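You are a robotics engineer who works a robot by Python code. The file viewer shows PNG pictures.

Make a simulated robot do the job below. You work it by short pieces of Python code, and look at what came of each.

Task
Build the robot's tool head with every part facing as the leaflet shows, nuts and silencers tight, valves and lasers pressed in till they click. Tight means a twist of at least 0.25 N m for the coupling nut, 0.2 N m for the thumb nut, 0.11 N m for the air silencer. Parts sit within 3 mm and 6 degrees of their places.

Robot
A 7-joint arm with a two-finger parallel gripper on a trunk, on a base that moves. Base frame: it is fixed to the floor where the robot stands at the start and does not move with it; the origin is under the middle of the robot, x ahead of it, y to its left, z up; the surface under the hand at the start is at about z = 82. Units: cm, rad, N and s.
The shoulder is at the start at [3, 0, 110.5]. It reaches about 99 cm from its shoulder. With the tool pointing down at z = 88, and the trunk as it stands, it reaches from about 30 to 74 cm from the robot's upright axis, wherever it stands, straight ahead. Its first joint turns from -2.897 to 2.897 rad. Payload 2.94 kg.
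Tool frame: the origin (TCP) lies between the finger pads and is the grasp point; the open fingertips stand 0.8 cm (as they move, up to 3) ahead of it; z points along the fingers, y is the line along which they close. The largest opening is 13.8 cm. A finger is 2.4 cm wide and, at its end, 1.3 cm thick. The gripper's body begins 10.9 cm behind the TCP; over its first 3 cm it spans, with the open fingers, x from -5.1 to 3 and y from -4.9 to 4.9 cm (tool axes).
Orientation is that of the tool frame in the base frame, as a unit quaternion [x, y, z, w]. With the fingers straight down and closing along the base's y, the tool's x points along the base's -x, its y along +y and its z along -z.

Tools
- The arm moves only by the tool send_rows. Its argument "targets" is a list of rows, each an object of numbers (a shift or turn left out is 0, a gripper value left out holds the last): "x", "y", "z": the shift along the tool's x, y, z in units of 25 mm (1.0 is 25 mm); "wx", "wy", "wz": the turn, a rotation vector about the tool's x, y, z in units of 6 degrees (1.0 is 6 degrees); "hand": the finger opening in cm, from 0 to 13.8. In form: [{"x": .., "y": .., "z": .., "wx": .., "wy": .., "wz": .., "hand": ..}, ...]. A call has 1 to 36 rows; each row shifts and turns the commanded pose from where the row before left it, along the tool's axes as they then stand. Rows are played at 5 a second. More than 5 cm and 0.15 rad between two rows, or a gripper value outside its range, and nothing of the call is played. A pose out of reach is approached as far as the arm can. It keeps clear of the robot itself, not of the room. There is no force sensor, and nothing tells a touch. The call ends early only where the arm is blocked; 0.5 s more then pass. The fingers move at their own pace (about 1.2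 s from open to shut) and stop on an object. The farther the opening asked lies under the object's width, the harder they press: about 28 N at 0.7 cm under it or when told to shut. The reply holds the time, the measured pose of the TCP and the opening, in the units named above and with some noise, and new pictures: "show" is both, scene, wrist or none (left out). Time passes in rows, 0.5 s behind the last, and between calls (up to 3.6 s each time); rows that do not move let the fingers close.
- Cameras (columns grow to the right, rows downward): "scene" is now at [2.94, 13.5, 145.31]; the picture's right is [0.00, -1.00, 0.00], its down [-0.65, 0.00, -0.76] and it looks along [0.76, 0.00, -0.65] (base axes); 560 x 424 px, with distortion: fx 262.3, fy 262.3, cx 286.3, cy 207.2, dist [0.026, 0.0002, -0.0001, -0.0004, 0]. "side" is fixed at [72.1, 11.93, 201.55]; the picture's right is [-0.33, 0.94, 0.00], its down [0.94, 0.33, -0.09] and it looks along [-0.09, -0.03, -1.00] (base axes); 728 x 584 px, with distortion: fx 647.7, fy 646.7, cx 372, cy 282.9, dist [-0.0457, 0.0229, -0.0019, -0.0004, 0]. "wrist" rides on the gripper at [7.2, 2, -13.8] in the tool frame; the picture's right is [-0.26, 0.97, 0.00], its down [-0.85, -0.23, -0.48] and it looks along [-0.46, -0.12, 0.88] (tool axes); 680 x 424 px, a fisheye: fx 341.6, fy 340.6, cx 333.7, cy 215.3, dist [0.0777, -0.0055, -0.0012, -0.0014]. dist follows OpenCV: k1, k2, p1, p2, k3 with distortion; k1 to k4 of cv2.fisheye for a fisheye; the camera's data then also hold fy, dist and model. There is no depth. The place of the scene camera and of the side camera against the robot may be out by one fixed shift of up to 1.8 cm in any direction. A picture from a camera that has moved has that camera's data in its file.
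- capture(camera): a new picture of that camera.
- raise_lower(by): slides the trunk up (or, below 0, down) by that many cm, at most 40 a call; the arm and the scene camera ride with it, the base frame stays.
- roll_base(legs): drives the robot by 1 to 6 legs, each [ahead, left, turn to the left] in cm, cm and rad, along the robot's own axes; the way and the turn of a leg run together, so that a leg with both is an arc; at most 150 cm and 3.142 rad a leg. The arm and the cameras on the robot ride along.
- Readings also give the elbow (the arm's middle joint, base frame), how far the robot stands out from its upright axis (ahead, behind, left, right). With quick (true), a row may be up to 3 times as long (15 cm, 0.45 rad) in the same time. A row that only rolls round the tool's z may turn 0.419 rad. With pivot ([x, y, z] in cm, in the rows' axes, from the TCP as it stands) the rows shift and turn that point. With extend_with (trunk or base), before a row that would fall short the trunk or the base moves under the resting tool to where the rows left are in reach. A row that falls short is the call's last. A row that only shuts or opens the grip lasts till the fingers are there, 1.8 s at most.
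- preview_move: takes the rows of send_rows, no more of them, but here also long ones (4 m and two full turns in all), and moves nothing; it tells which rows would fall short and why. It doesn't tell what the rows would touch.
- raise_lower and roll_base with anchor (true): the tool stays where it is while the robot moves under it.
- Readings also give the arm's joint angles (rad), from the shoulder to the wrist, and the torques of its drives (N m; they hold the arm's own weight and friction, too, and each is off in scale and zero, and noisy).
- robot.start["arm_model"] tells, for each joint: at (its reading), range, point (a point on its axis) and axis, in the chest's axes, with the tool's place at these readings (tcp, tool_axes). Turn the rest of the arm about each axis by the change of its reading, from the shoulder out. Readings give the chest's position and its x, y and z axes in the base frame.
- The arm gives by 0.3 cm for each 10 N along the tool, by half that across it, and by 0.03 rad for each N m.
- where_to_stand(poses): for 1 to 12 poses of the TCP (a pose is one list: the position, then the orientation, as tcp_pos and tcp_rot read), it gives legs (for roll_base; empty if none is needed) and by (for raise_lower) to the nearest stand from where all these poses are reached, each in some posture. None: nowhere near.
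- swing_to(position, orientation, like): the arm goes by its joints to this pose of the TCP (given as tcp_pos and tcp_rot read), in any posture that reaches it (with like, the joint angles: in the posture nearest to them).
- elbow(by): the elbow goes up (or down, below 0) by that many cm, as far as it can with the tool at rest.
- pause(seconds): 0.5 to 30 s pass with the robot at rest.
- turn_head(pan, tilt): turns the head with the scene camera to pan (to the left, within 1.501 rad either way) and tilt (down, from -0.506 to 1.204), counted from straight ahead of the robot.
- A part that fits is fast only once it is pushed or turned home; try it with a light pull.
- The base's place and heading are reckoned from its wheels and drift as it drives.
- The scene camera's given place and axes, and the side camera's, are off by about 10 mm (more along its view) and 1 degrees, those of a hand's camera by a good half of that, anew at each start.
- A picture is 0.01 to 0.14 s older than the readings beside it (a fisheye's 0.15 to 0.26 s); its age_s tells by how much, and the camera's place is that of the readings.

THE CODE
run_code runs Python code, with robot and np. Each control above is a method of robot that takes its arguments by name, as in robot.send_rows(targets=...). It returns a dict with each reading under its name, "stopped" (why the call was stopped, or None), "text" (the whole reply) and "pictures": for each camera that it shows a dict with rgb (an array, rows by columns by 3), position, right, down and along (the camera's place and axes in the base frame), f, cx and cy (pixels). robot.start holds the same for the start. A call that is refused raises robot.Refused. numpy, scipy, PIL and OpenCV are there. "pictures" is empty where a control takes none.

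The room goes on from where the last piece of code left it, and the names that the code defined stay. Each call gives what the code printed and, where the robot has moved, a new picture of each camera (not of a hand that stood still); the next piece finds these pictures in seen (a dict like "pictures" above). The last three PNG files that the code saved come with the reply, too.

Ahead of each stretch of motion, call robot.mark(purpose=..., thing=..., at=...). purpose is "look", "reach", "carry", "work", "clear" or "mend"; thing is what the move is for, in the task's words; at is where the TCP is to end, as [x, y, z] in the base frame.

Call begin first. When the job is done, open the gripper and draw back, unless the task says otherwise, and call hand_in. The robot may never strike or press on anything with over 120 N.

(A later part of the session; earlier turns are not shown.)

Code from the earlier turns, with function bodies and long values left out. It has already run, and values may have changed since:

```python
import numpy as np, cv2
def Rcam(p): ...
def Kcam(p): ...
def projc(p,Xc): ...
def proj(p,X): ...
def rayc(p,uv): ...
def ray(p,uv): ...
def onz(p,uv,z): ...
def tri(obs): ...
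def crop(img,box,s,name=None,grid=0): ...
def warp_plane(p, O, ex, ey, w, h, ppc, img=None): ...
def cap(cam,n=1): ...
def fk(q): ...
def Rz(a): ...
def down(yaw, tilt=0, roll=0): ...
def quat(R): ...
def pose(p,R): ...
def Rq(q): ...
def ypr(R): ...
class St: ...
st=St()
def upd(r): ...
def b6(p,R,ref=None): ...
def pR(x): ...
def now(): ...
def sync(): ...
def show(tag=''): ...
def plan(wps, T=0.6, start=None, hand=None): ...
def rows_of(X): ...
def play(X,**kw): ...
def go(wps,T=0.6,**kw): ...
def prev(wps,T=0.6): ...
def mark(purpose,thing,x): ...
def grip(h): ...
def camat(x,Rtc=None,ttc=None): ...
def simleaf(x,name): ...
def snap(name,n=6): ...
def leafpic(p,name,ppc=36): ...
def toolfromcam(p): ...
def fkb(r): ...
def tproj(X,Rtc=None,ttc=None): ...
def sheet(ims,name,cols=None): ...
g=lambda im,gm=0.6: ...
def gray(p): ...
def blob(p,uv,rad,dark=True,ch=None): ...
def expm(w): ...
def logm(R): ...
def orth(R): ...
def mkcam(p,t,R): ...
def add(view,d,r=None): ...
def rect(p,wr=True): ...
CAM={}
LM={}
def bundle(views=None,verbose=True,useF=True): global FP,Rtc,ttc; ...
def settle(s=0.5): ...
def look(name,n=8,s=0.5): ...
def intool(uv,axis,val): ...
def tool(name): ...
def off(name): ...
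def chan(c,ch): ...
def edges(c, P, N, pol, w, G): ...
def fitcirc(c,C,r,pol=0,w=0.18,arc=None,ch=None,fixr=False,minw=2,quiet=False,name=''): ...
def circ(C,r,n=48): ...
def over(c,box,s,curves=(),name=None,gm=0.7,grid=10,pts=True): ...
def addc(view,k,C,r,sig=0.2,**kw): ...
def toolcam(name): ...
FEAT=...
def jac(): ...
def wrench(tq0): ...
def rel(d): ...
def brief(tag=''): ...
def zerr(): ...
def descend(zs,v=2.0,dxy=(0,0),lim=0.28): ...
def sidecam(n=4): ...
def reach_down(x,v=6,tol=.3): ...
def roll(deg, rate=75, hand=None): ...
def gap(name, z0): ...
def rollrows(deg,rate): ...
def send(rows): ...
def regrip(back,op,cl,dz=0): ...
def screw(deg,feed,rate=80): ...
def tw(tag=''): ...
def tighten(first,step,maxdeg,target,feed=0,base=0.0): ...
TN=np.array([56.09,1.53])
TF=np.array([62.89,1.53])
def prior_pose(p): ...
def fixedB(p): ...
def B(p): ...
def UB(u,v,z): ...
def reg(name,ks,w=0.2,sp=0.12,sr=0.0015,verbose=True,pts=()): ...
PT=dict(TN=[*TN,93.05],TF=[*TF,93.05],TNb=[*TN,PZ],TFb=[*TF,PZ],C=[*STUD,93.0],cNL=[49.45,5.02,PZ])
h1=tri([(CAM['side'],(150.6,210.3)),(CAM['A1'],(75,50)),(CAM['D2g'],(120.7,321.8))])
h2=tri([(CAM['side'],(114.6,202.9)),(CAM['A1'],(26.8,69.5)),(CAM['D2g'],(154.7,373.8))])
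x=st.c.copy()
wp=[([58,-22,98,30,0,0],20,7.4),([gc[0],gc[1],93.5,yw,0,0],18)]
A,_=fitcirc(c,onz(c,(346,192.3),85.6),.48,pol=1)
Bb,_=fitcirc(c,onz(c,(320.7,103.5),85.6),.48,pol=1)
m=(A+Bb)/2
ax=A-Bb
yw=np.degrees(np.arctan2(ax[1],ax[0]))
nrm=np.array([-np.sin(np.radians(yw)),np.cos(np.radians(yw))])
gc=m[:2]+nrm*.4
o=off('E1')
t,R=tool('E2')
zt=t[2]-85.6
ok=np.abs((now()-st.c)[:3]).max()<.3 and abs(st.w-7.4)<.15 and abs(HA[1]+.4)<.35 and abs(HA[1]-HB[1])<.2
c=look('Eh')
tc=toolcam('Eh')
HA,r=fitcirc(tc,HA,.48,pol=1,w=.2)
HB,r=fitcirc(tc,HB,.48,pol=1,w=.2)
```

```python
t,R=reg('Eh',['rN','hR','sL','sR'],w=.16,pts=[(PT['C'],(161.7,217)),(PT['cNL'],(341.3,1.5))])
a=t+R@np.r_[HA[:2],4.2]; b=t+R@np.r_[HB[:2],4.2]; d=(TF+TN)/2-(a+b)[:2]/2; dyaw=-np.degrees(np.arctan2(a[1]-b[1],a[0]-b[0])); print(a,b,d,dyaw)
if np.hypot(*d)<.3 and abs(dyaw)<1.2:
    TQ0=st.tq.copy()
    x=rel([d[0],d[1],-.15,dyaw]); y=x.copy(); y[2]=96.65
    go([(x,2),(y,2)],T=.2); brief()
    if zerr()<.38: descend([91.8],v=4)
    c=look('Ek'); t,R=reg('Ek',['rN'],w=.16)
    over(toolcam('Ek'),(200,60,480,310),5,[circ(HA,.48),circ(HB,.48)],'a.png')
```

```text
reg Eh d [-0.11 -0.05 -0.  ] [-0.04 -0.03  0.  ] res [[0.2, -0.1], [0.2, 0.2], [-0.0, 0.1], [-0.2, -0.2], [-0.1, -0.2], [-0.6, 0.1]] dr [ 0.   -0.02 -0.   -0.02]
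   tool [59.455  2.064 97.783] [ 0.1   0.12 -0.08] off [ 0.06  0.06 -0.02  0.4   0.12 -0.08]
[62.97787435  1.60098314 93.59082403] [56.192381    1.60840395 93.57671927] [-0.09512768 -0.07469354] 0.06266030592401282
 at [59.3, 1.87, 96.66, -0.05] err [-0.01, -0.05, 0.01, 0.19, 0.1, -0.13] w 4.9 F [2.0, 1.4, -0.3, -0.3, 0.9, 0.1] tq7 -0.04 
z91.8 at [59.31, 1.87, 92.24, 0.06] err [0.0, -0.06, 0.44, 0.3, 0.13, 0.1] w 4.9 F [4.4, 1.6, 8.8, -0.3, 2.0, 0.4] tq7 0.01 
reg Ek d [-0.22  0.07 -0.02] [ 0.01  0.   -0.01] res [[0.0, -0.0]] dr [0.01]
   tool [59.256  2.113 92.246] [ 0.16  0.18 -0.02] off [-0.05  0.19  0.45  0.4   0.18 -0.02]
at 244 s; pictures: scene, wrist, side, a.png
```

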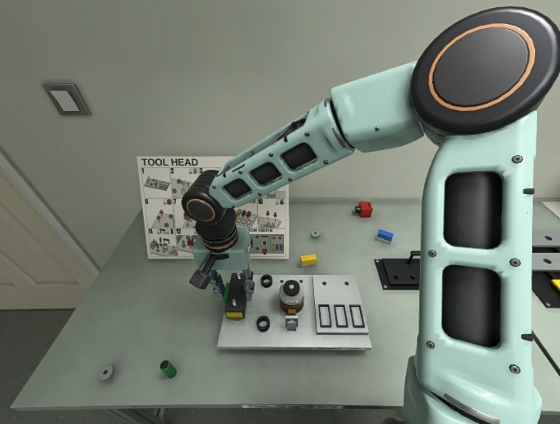

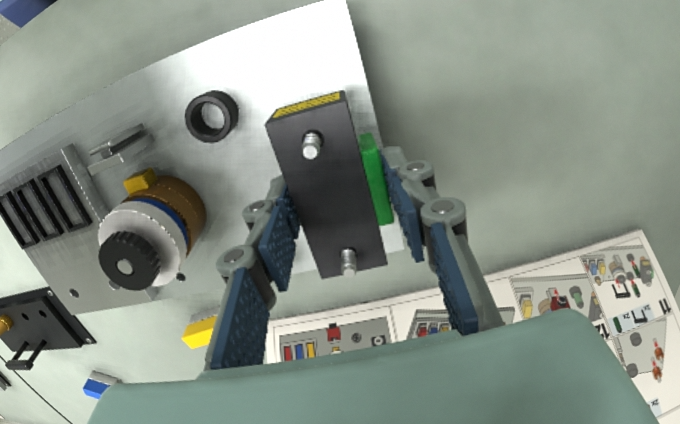

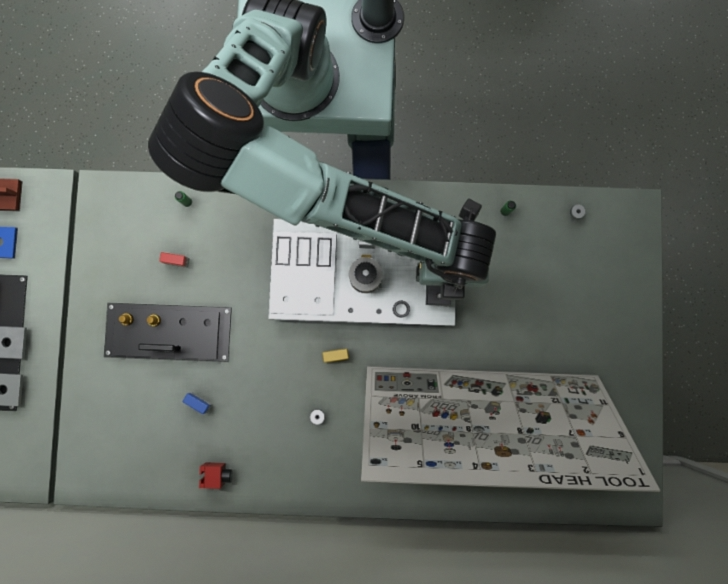

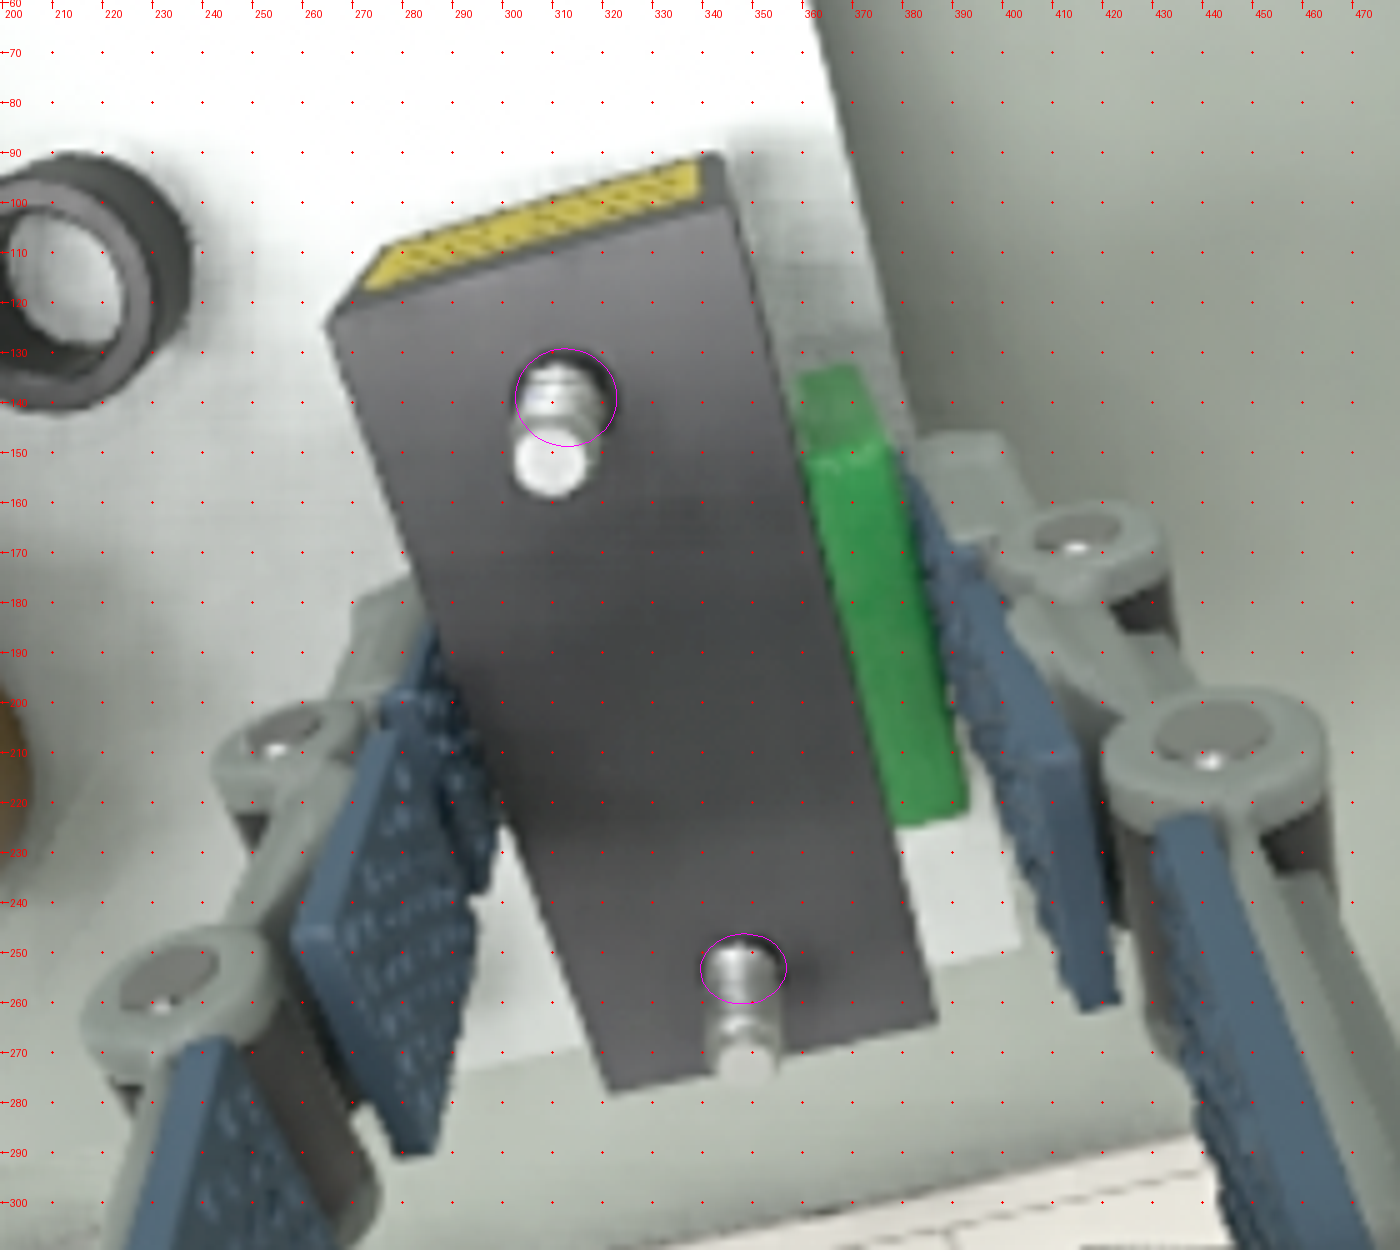

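```python
mark('clear','sensor block',[59.3,2,97])
x=st.c.copy(); b=LM['nut1']+[0,-.05,0]
go([(rel([0,0,.4]),1.5,6.4),(np.r_[x[:2],97.8,x[3],0,0],12)],T=0.4)
wp=[([51,19,96.5,70,0,0],18,4.8),([b[0],b[1],91.5,105,0,0],14),([b[0],b[1],85.3,105,0,0],6)]
prev(wp)
mark('reach','thumb nut',[b[0],b[1],85.3])
go(wp); c=look('F2'); show()
t,R=tool('F2'); zt=t[2]-83.66; tc=toolcam('F2'); H,r=fitcirc(tc,[0,0,zt],.42,pol=1,w=.38)
over(tc,(270,120,410,240),8,[circ(H,1.3),circ(H,.42)],'a.png')
```

```text
22 rows: every row is in reach
 t 251.3 at [45.43, 27.35, 85.32, 104.8, 0.04, 0.16] err [-0.12, -0.25, 0.02, -0.2, 0.04, 0.16] w 4.79 stop None
   q [-0.52, 1.19, 1.22, 1.58, -1.17, 1.24, 0.12] tq [0.48, -18.95, 8.09, -3.8, 0.17, -0.13, -0.14] chest z 110.48
circ  [-0.149 -0.082  1.692] dia 0.855 n 72 mad 0.008
at 251 s; pictures: scene, wrist, side, a.png
```

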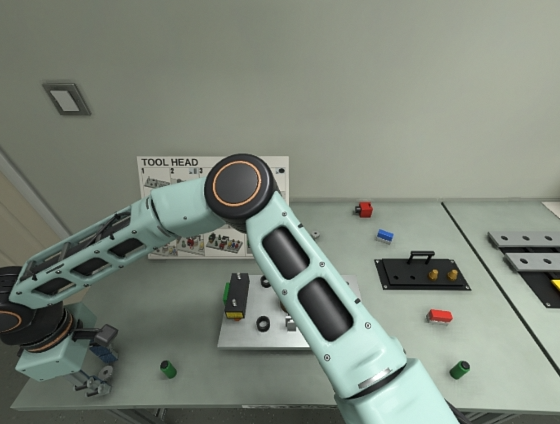

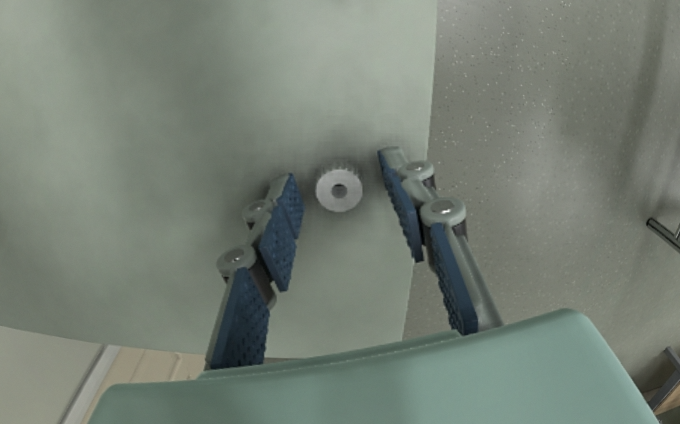

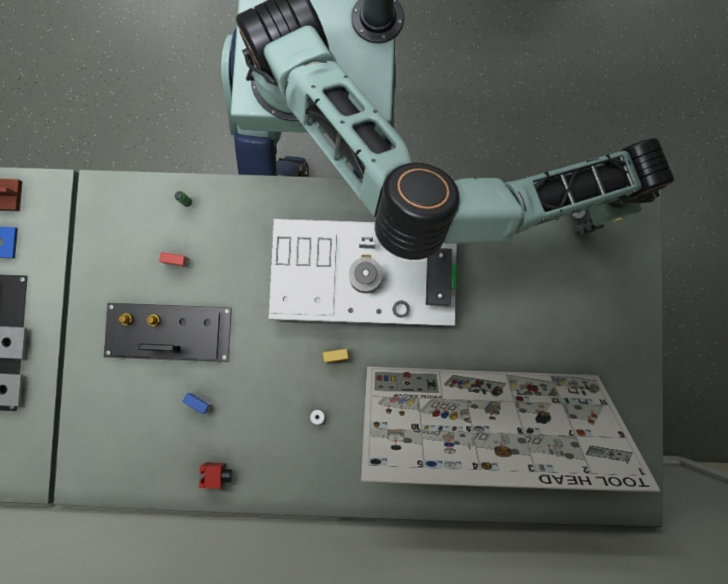

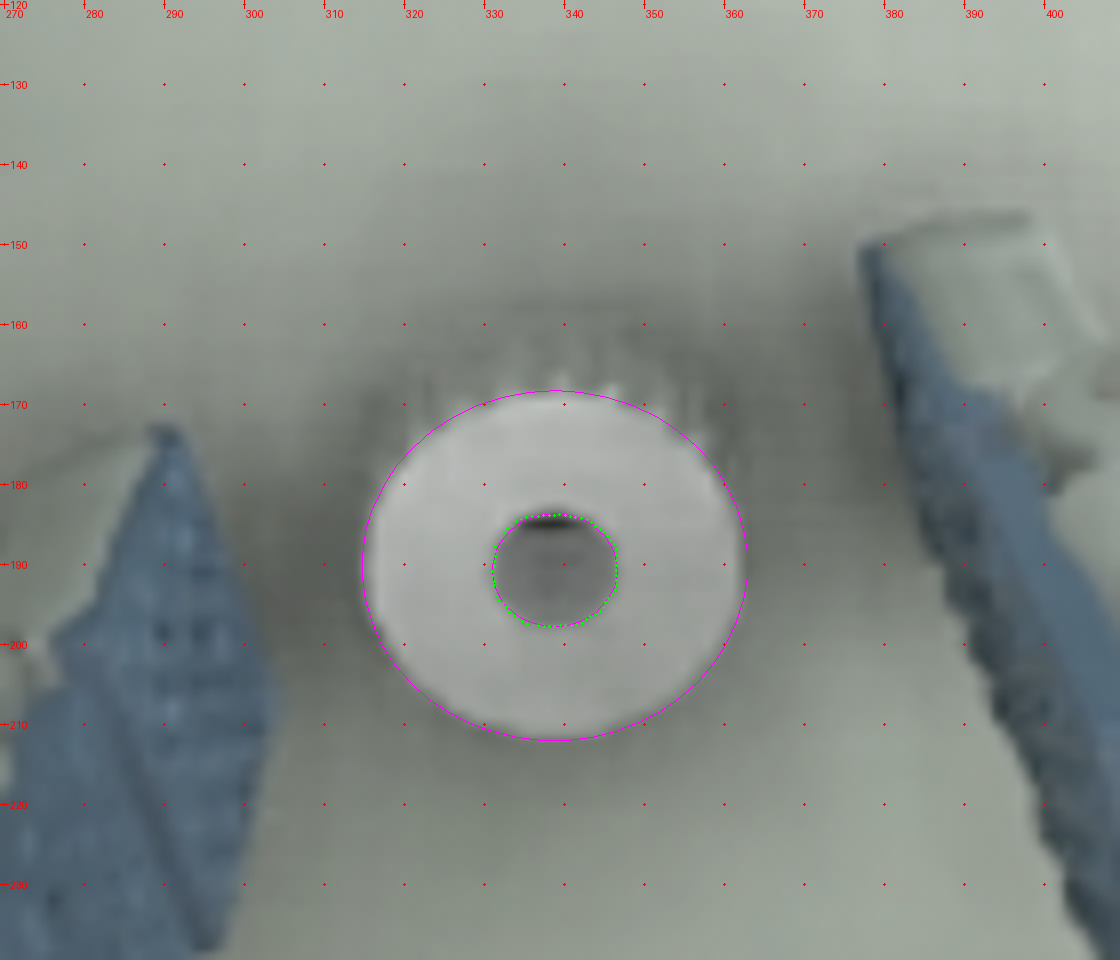

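```python
def center_grip(H,hand):
    d=down(*st.c[3:6])@np.array([H[0],H[1],0]); x=rel(d)
    rows=rows_of(np.array([np.r_[st.c,st.h],np.r_[x,st.h]]))+[{'hand':float(hand)}]
    r=robot.send_rows(targets=rows); upd(r); st.c=x; st.h=hand
center_grip(H,1.6); c=look('Fg',s=0); show('grip'); tc=toolcam('Fg'); H,r=fitcirc(tc,[0,0,zt],.42,pol=1,w=.25)
if abs(st.w-2.65)<.25 and np.hypot(*H[:2])<.15:
    mark('carry','thumb nut',[56.1,1.5,95])
    wp=[(rel([0,0,5]),8),([50,19,97.8,150,0,0],16),([*TN,97.9,225,0,0],16),([*TN,96.9,225,0,0],4)]
    prev(wp); go(wp); c=look('Fh'); show()
    over(CAM['Fh'],(140,0,600,330),3.2,[circ(FEAT[k][0],FEAT[k][1]) for k in FEAT]+[circ([*TF,93.05],.4),circ([*TN,91.6],.47)],'a.png',grid=20)
```

```text
grip t 252.2 at [45.4, 27.52, 85.39, 104.8, 0.04, 0.16] err [-0.19, -0.25, 0.09, -0.2, 0.04, 0.16] w 2.68 stop None
   q [-0.52, 1.19, 1.21, 1.57, -1.17, 1.24, 0.11] tq [0.49, -19.08, 7.36, -3.39, 0.06, -0.25, 0.01] chest z 110.48
circ  [ 0.038 -0.012  1.692] dia 0.853 n 72 mad 0.007
23 rows: every row is in reach
 t 257.6 at [55.97, 1.44, 96.98, 224.96, 0.04, -0.16] err [-0.12, -0.09, 0.08, -0.04, 0.04, -0.16] w 2.68 stop None
   q [0.35, 1.3, 1.81, 2.11, -1.22, 1.63, -2.14] tq [0.53, -13.44, 7.94, -3.28, 0.05, -0.21, -0.05] chest z 110.37
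at 258 s; pictures: scene, wrist, side, a.png
```

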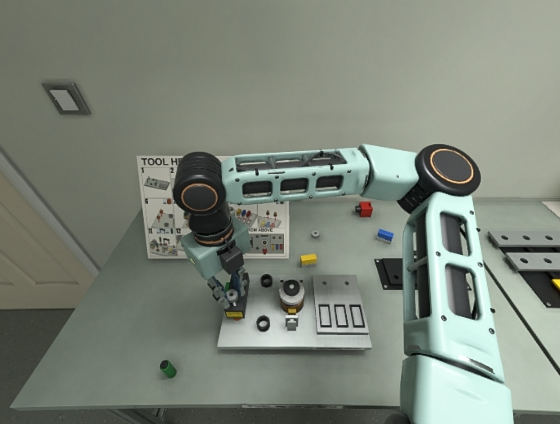

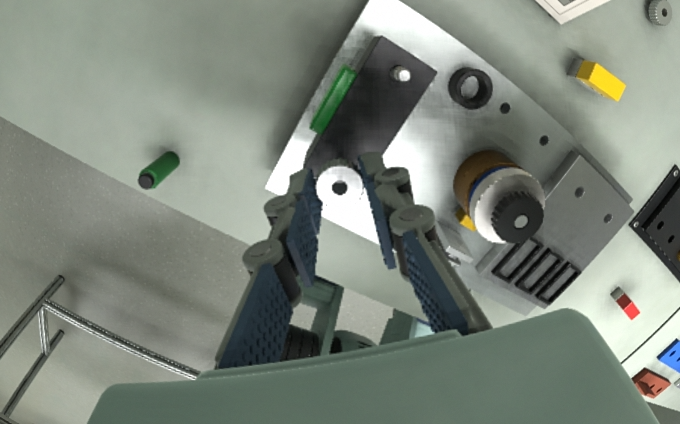

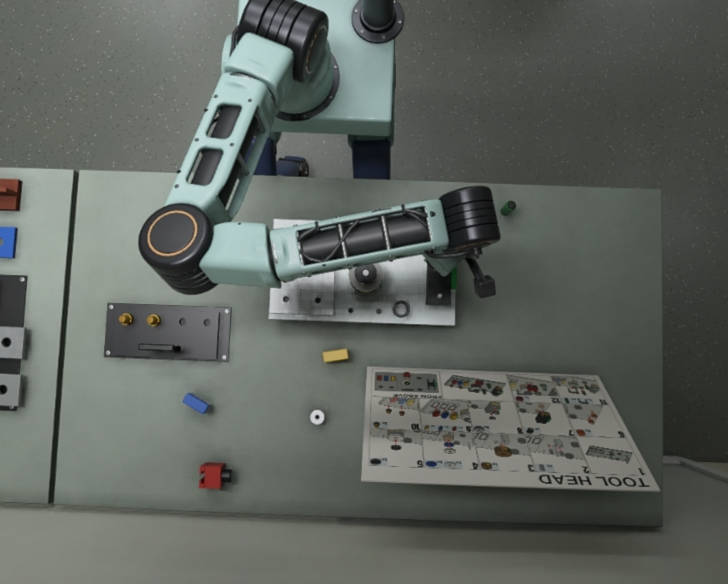

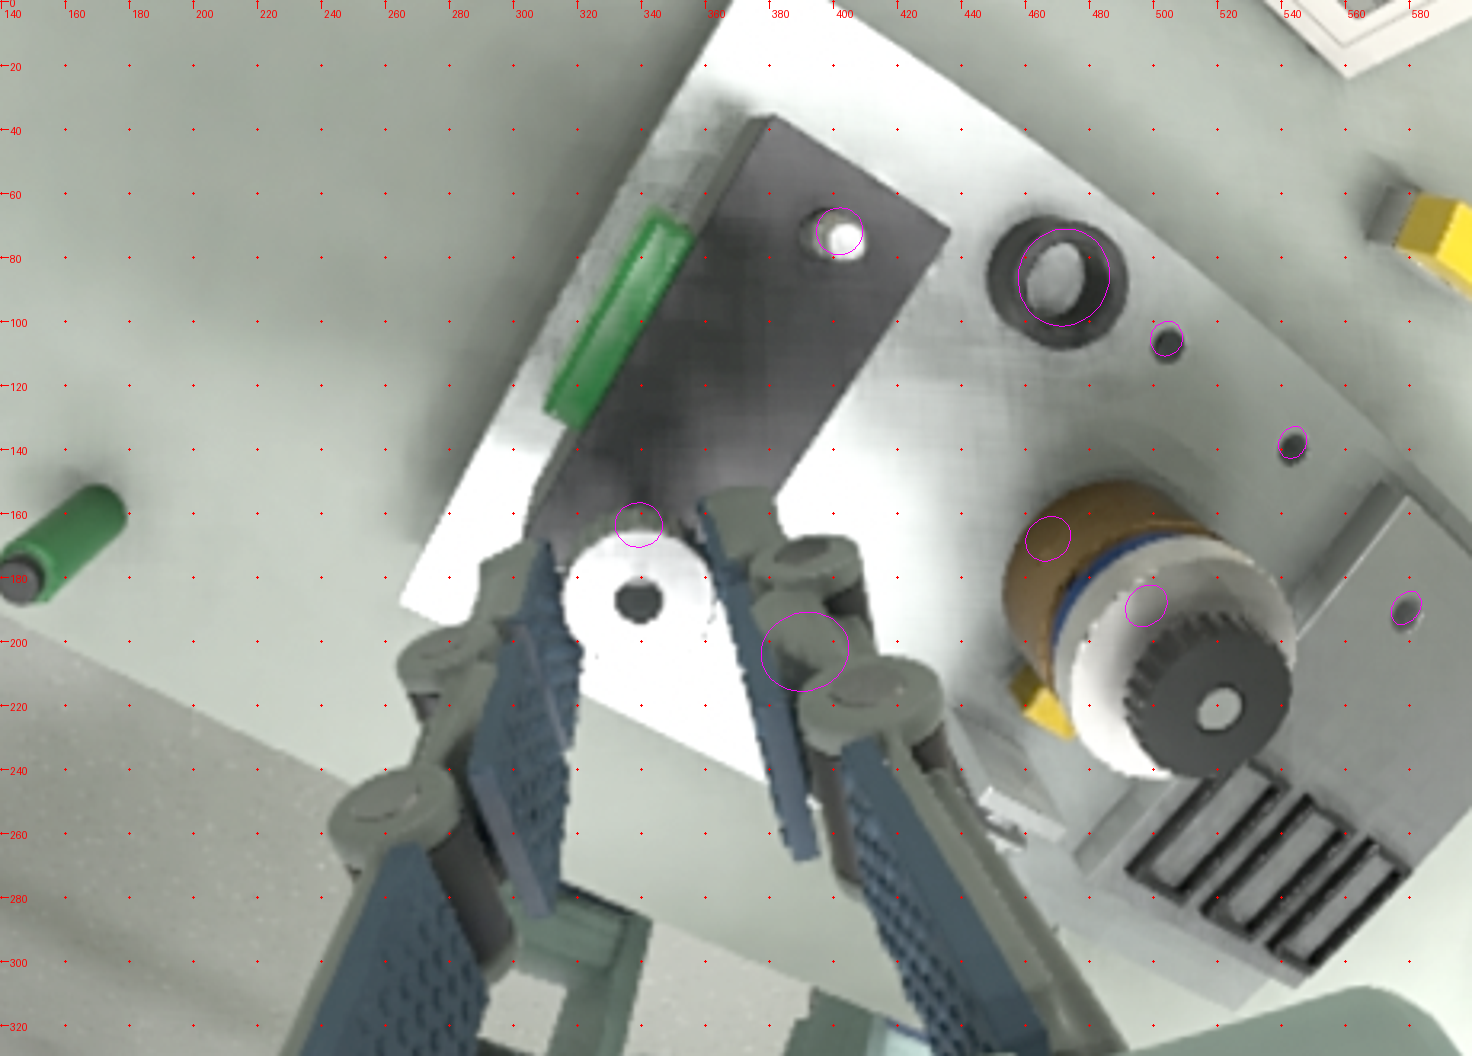

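```python
t,R=reg('Fh',['rF','hL','hR','sL'],w=.16,pts=[(PT['C'],(520.7,221)),(PT['TF'],(403.2,74.3)),(PT['cNL'],(264,188))])
bore=t+R@np.r_[H[:2],3.35]; d=TN-bore[:2]; print('bore',bore,d)
if np.hypot(*d)<.3:
    TQ0=st.tq.copy()
    descend([95.8,95.3],dxy=d,lim=.35,v=1.5)
    c=look('Fk'); brief(); t,R=reg('Fk',['rF','hL','hR','sL'],w=.2)
    over(toolcam('Fk'),(270,120,410,240),8,[circ(H,1.3),circ(H,.42)],'a.png',gm=1.3)
```

```text
reg Fh d [-0.06 -0.06 -0.01] [ 0.01 -0.05  0.  ] res [[0.2, 0.2], [-0.0, -0.2], [0.2, 0.0], [0.0, -0.1], [-0.6, -0.3], [-0.0, 0.3], [-0.3, -0.1]] dr [-0.04  0.   -0.   -0.02]
   tool [56.138  1.64  96.978] [-134.77   -0.06   -0.1 ] off [   0.05    0.11    0.08 -359.77   -0.06   -0.1 ]
bore [56.15502413  1.68103363 93.62784966] [-0.06502413 -0.15103363]
z95.8 at [56.0, 1.25, 95.9, 225.12] err [-0.03, -0.12, 0.1, 0.12, 0.14, -0.22] w 2.68 F [-2.2, 2.6, 3.1, -0.8, -0.3, -0.1] tq7 -0.09 
z95.3 at [55.95, 1.2, 95.39, 224.96] err [-0.08, -0.18, 0.09, -0.04, 0.14, -0.22] w 2.68 F [-1.8, 0.9, 4.6, -0.3, 0.3, -0.0] tq7 -0.09 
 at [55.95, 1.2, 95.39, 224.96] err [-0.08, -0.18, 0.09, -0.04, 0.04, -0.16] w 2.68 F [-1.6, 2.3, 3.4, -0.7, 0.2, -0.1] tq7 -0.09 
reg Fk d [-0.12  0.09  0.04] [-0.04 -0.   -0.03] res [[-0.2, -0.2], [0.1, 0.1], [0.2, 0.1], [-0.1, 0.0]] dr [ 0.01 -0.   -0.01 -0.01]
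   tool [56.07   1.529 95.486] [-134.8     0.09   -0.07] off [   0.05    0.15    0.19 -359.8     0.09   -0.07]
at 260 s; pictures: scene, wrist, side, a.png
```

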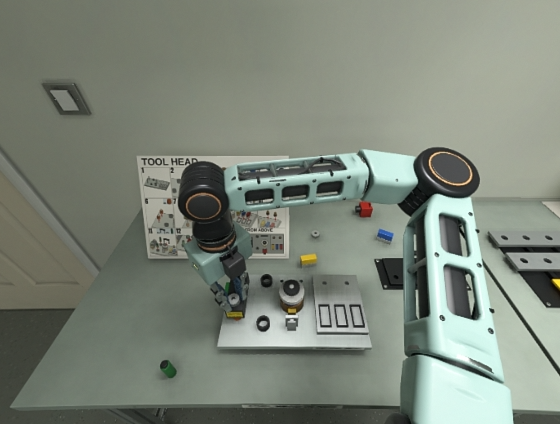

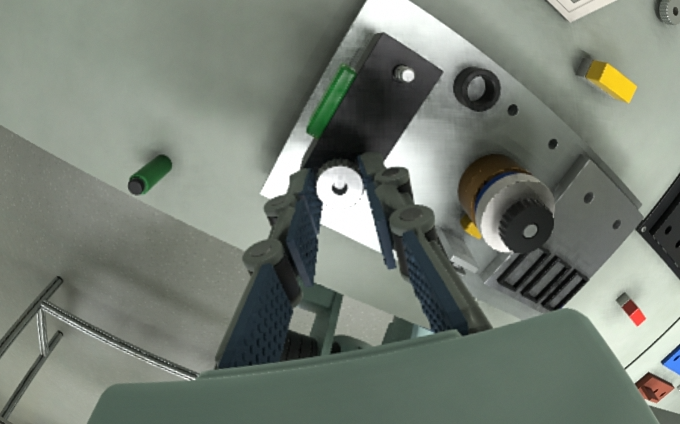

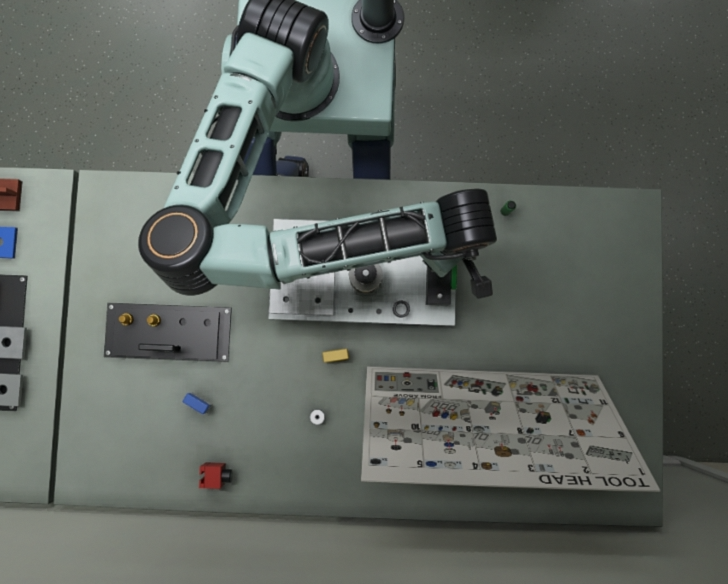

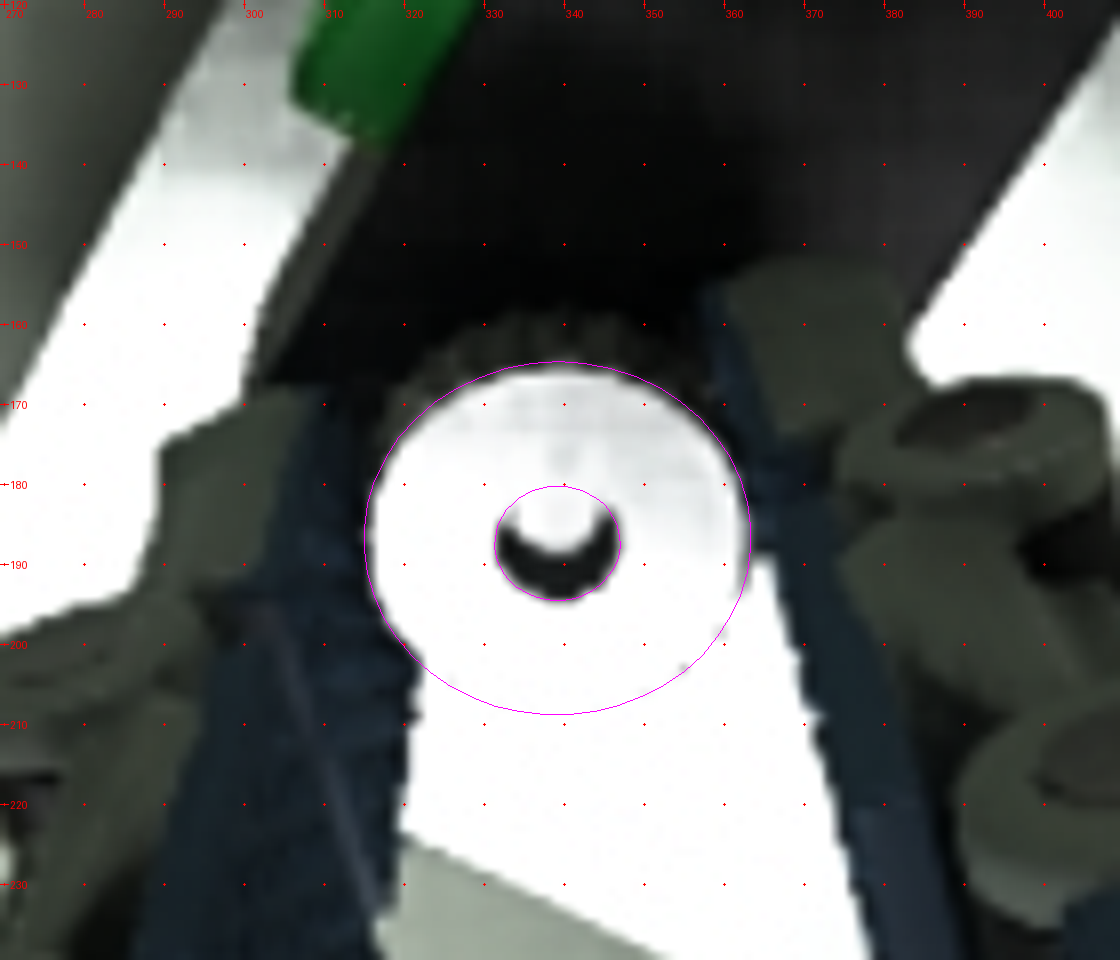

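```python
mark('work','thumb nut',[56.1,1.5,95])
descend([95.05],lim=.35,v=1.5); c=look('Fl',s=0); t,R=reg('Fl',['rF','hL','hR','sL'],w=.2)
def studgap(n,zt,rn,rs):
    tc=toolcam(n)
    Hn,_=fitcirc(tc,[0,0,zt],rn,pol=1,w=.2,arc=[(120,240)],quiet=True,fixr=True)
    Hs,_=fitcirc(tc,[Hn[0]+.2,Hn[1]+.04,zt],rs,pol=-1,w=.22,arc=[(120,240)],quiet=True,fixr=True)
    print(n,Hn.round(3),Hs.round(3),'stud below nut top',round((Hs[0]-Hn[0])*16.7/7.3,3))
studgap('Fl',zt,.42,.33)
tighten(200,110,310,.3)
c=look('Fm'); studgap('Fm',zt,.42,.33)
sheet([over(toolcam(n),(300,140,380,225),7,[],gm=1.) for n in('Fk','Fl','Fm')],'b.png')
```

```text
z95.05 at [55.95, 1.2, 95.39, 224.96] err [-0.08, -0.18, 0.34, -0.04, 0.04, -0.16] w 2.68 F [-0.5, 2.6, 11.9, -0.9, 0.7, 0.1] tq7 -0.02 
reg Fl d [-0.13  0.08  0.04] [-0.03 -0.   -0.02] res [[-0.2, -0.2], [0.1, 0.1], [0.2, 0.1], [-0.1, 0.0]] dr [ 0.01 -0.   -0.01 -0.01]
   tool [56.065  1.526 95.486] [-134.79    0.07   -0.07] off [   0.04    0.15    0.44 -359.79    0.07   -0.07]
Fl [ 0.042 -0.006  1.692] [0.305 0.037 1.692] stud below nut top 0.601
200 at [55.94, 1.44, 95.43, 25.05] err [-0.09, 0.06, 0.38, 0.05, 0.26, 0.02] w 2.68 q7 1.065 tq7 -0.02
310 at [55.96, 1.19, 95.38, -84.87] err [-0.07, -0.19, 0.33, 0.13, -0.13, -0.22] w 2.68 q7 2.62 tq7 0.01
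Fm [ 0.009 -0.013  1.692] [0.258 0.029 1.692] stud below nut top 0.57
at 266 s; pictures: scene, wrist, side, b.png
```

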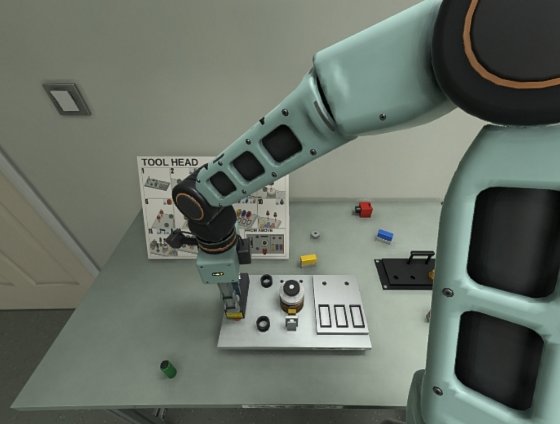

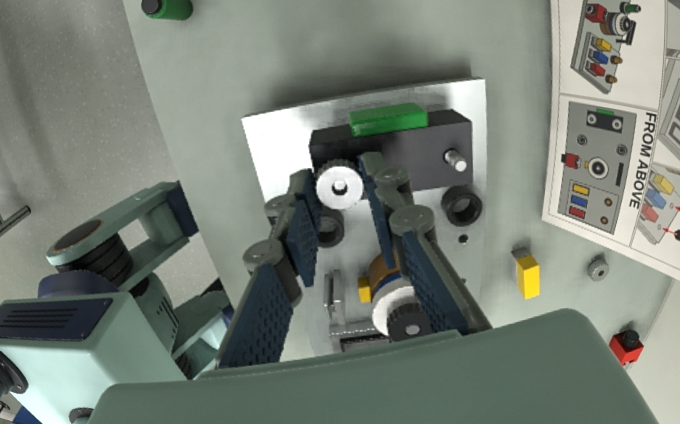

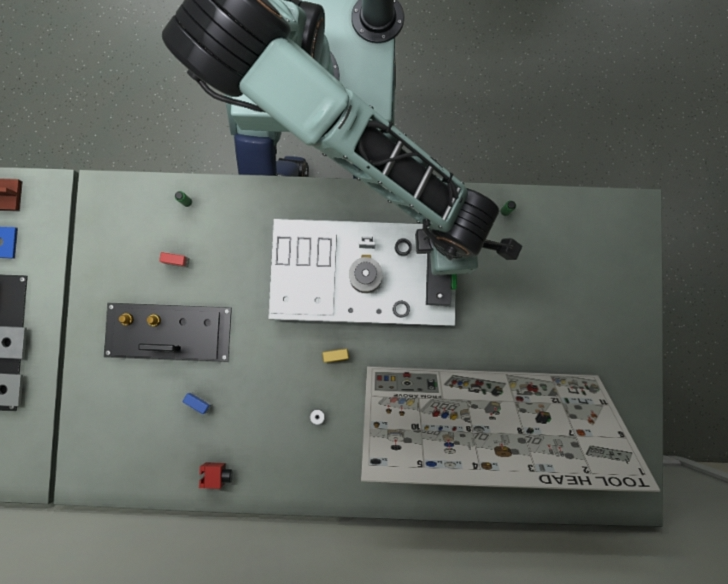

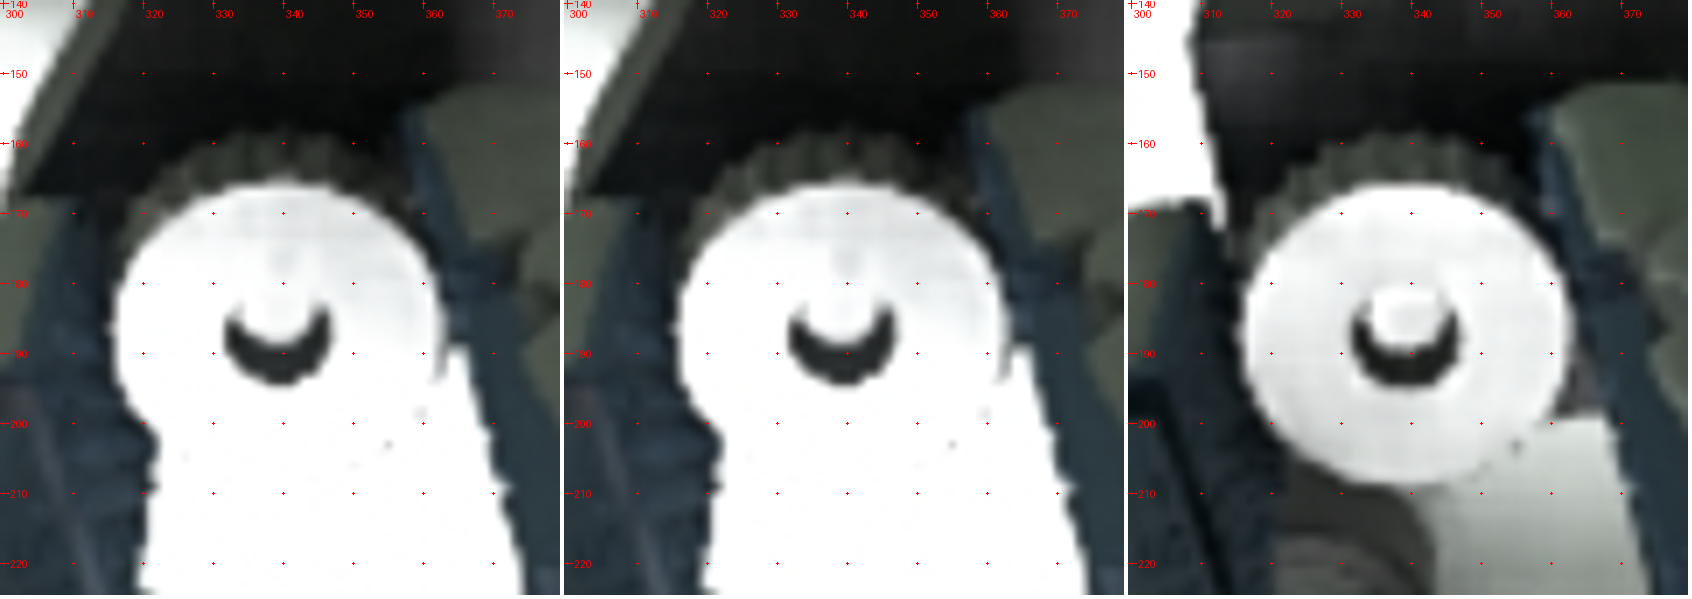

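```python
TQ0=st.tq.copy()
go([(rel([0,0,.6]),1.5)],T=.2); brief('pull')
c=look('Fn',s=0); studgap('Fn',zt,.42,.33)
for n in('Fm','Fn'): reg(n,['rF','hL'],w=.16,pts=[(PT['cNL'],(242,117))] if n=='Fm' else [])
```

```text
pull at [55.97, 1.19, 95.39, -84.87] err [-0.06, -0.19, -0.26, 0.13, -0.16, -0.38] w 2.68 F [3.2, 4.2, -19.8, -0.9, 0.5, -0.0] tq7 -0.06 
Fn [ 0.01  -0.012  1.692] [0.262 0.031 1.692] stud below nut top 0.577
reg Fm d [-0.06  0.01  0.14] [0.01 0.04 0.1 ] res [[1.0, -0.1], [-0.3, -0.0], [-0.7, 0.5]] dr [ 0.03 -0.01]
   tool [56.087  1.515 95.438] [-84.52  -0.26  -0.19] off [ 0.06  0.14  0.39  0.48 -0.26 -0.19]
reg Fn d [-0.05 -0.03  0.01] [-0.02 -0.01  0.01] res [[-0.2, -0.1], [0.2, 0.2]] dr [-0.01 -0.01]
   tool [56.099  1.476 95.318] [-84.61  -0.23  -0.26] off [ 0.07  0.1  -0.33  0.39 -0.23 -0.26]
at 267 s; pictures: scene, wrist, side
```

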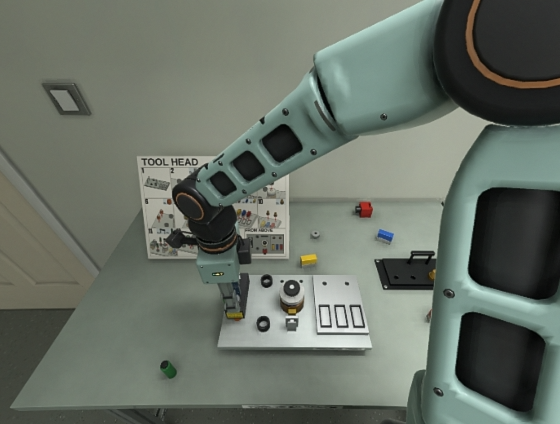

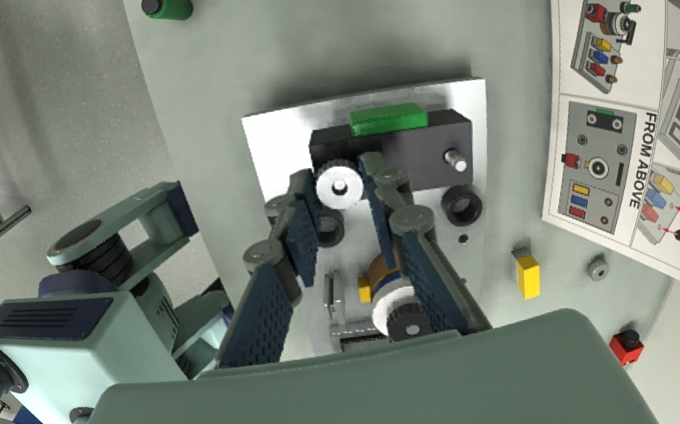

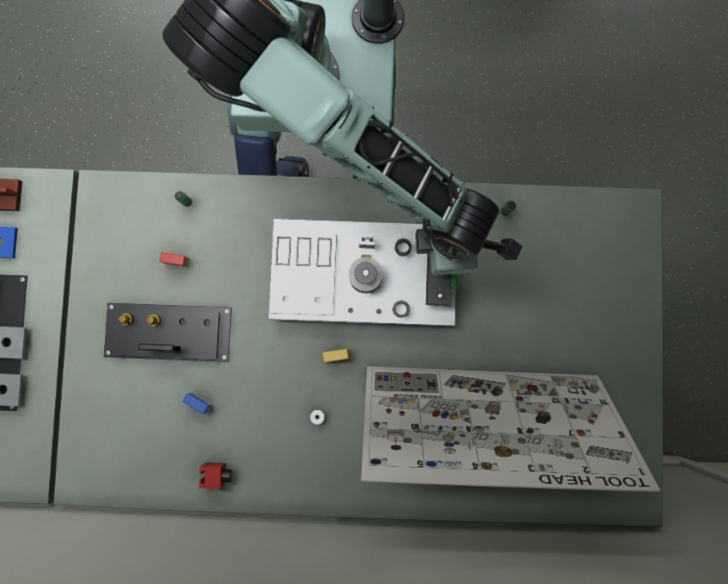

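```python
regrip(345,4.2,1.6,dz=-.37); tw('regrip')
c=look('Fo',s=0); studgap('Fo',zt,.42,.33)
if abs(st.w-2.65)<.25:
    tighten(350,110,350,.3,feed=.08)
    c=look('Fp',s=0); studgap('Fp',zt,.42,.33)
    sheet([over(toolcam(n),(300,140,380,225),7,[],gm=1.) for n in('Fn','Fo','Fp')],'b.png')
```

```text
regrip at [55.95, 1.2, 95.39, 260.24] err [-0.08, -0.18, 0.11, 0.24, -0.17, -0.15] w 2.68 q7 -2.723 tq7 -0.05
Fo [ 0.008 -0.01   1.692] [0.24  0.032 1.692] stud below nut top 0.531
350 at [55.88, 1.21, 95.15, -90.05] err [-0.15, -0.17, -0.05, -0.05, -0.41, -0.02] w 2.68 q7 2.709 tq7 0.01
Fp [ 0.    -0.012  1.692] [0.181 0.02  1.692] stud below nut top 0.414
at 277 s; pictures: scene, wrist, side, b.png
```

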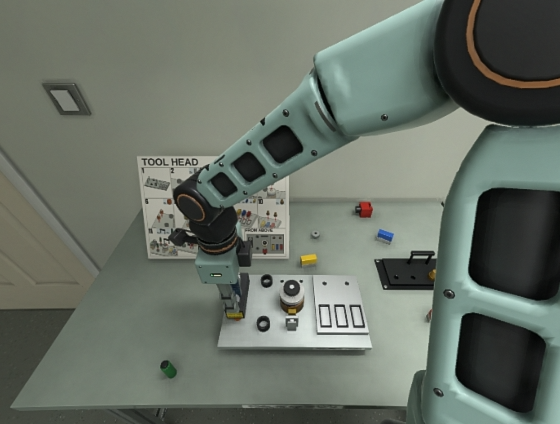

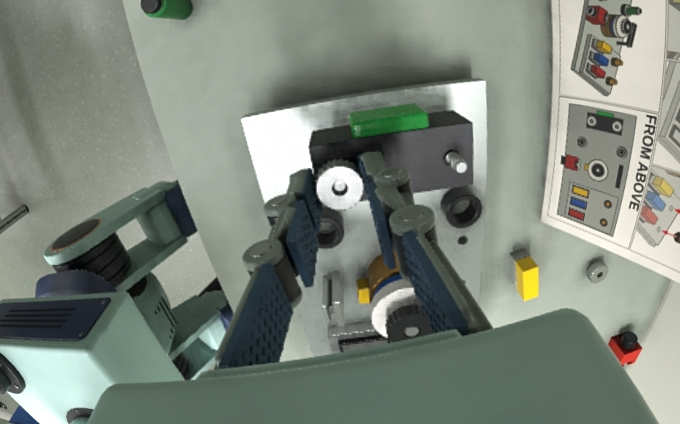

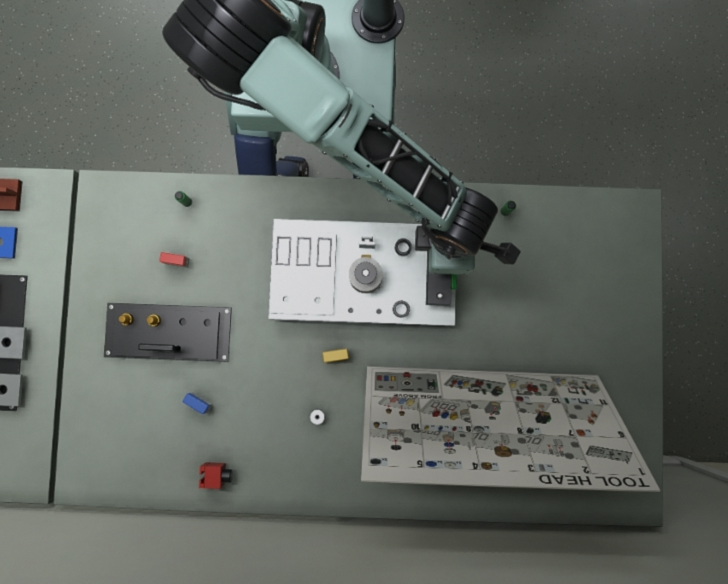

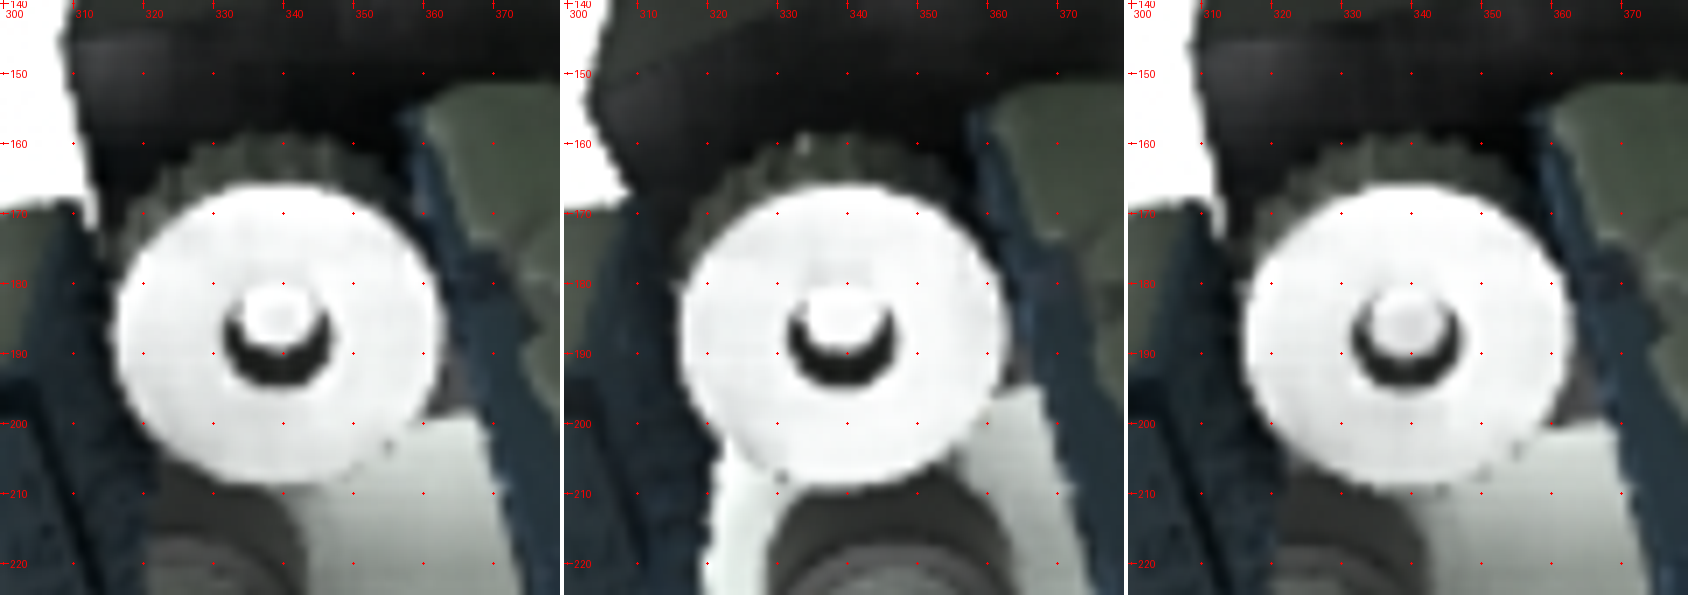

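```python
regrip(355,4.2,1.6,dz=-.05); tw('regrip')
if abs(st.w-2.65)<.25:
    tighten(250,105,360,.33,feed=.08)
    c=look('Fq',s=0); studgap('Fq',zt,.42,.33)
```

```text
regrip at [55.87, 1.18, 95.16, 265.2] err [-0.16, -0.2, 0.01, 0.2, -0.23, 0.11] w 2.64 q7 -2.8 tq7 -0.04
250 at [55.93, 1.33, 95.17, 14.97] err [-0.1, -0.05, 0.1, -0.03, -0.01, 0.36] w 2.51 q7 1.239 tq7 -0.02
355 at [55.99, 1.32, 95.03, -90.05] err [-0.04, -0.06, -0.04, -0.05, -0.73, 0.03] w 2.51 q7 2.726 tq7 -0.04
360 at [56.0, 1.32, 95.02, -95.37] err [-0.03, -0.06, -0.05, -0.37, -0.64, 0.07] w 2.51 q7 2.78 tq7 0.03
Fq [-0.152 -0.033  1.692] [-0.009  0.002  1.692] stud below nut top 0.326
at 289 s; pictures: scene, wrist, side
```

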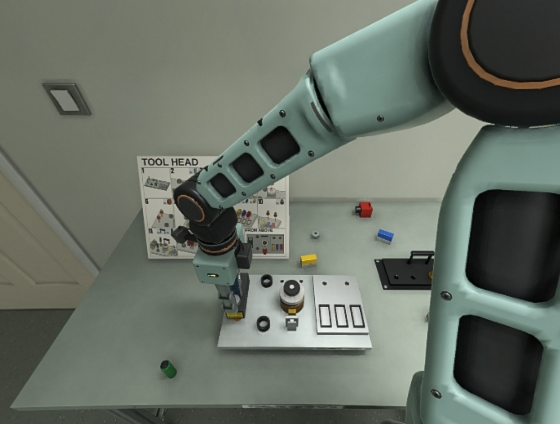

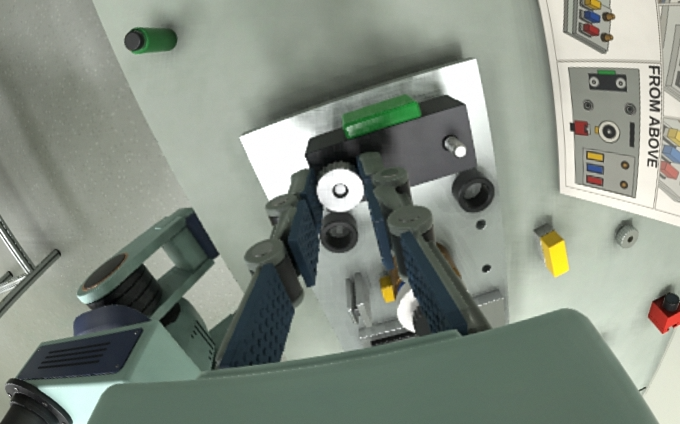

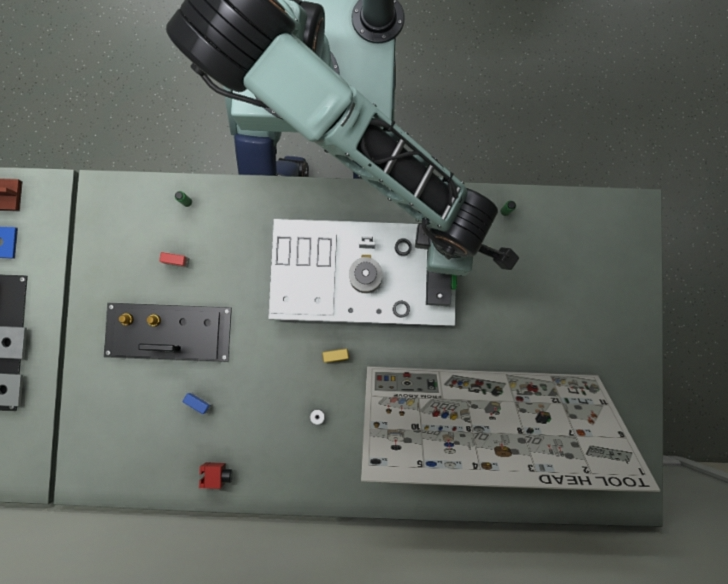

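```python
regrip(330,4.2,1.6,dz=-.05); tw('regrip')
if abs(st.w-2.62)<.25:
    tighten(90,60,330,.33,feed=.04)
    c=look('Fr'); tw(); studgap('Fr',zt,.42,.33)
    sheet([over(toolcam(n),(300,140,380,225),7,[],gm=1.) for n in('Fq','Fr')],'b.png')
```

```text
regrip at [55.91, 1.29, 95.22, 235.13] err [-0.11, -0.09, 0.2, 0.13, -0.11, -0.34] w 2.68 q7 -2.297 tq7 -0.07
90 at [55.9, 1.33, 95.18, 144.98] err [-0.12, -0.05, 0.2, -0.02, 0.26, -0.19] w 2.68 q7 -0.801 tq7 0.02
150 at [55.91, 1.39, 95.04, 85.04] err [-0.11, 0.01, 0.06, 0.04, 0.57, 0.02] w 2.68 q7 0.168 tq7 0.0
210 at [55.92, 1.37, 95.01, 25.0] err [-0.11, -0.01, 0.03, 0.0, 0.17, 0.43] w 2.68 q7 1.079 tq7 -0.04
270 at [55.92, 1.36, 94.99, -34.91] err [-0.11, -0.02, 0.01, 0.09, -0.15, 0.21] w 2.68 q7 1.936 tq7 -0.01
330 at [55.98, 1.18, 95.01, -95.05] err [-0.04, -0.2, 0.03, -0.05, -0.48, 0.05] w 2.68 q7 2.789 tq7 -0.02
 at [55.98, 1.18, 95.01, -95.05] err [-0.04, -0.2, 0.03, -0.05, -0.48, 0.05] w 2.68 q7 2.789 tq7 -0.06
Fr [-0.033 -0.027  1.692] [ 0.042 -0.014  1.692] stud below nut top 0.172
at 302 s; pictures: scene, wrist, side, b.png
```

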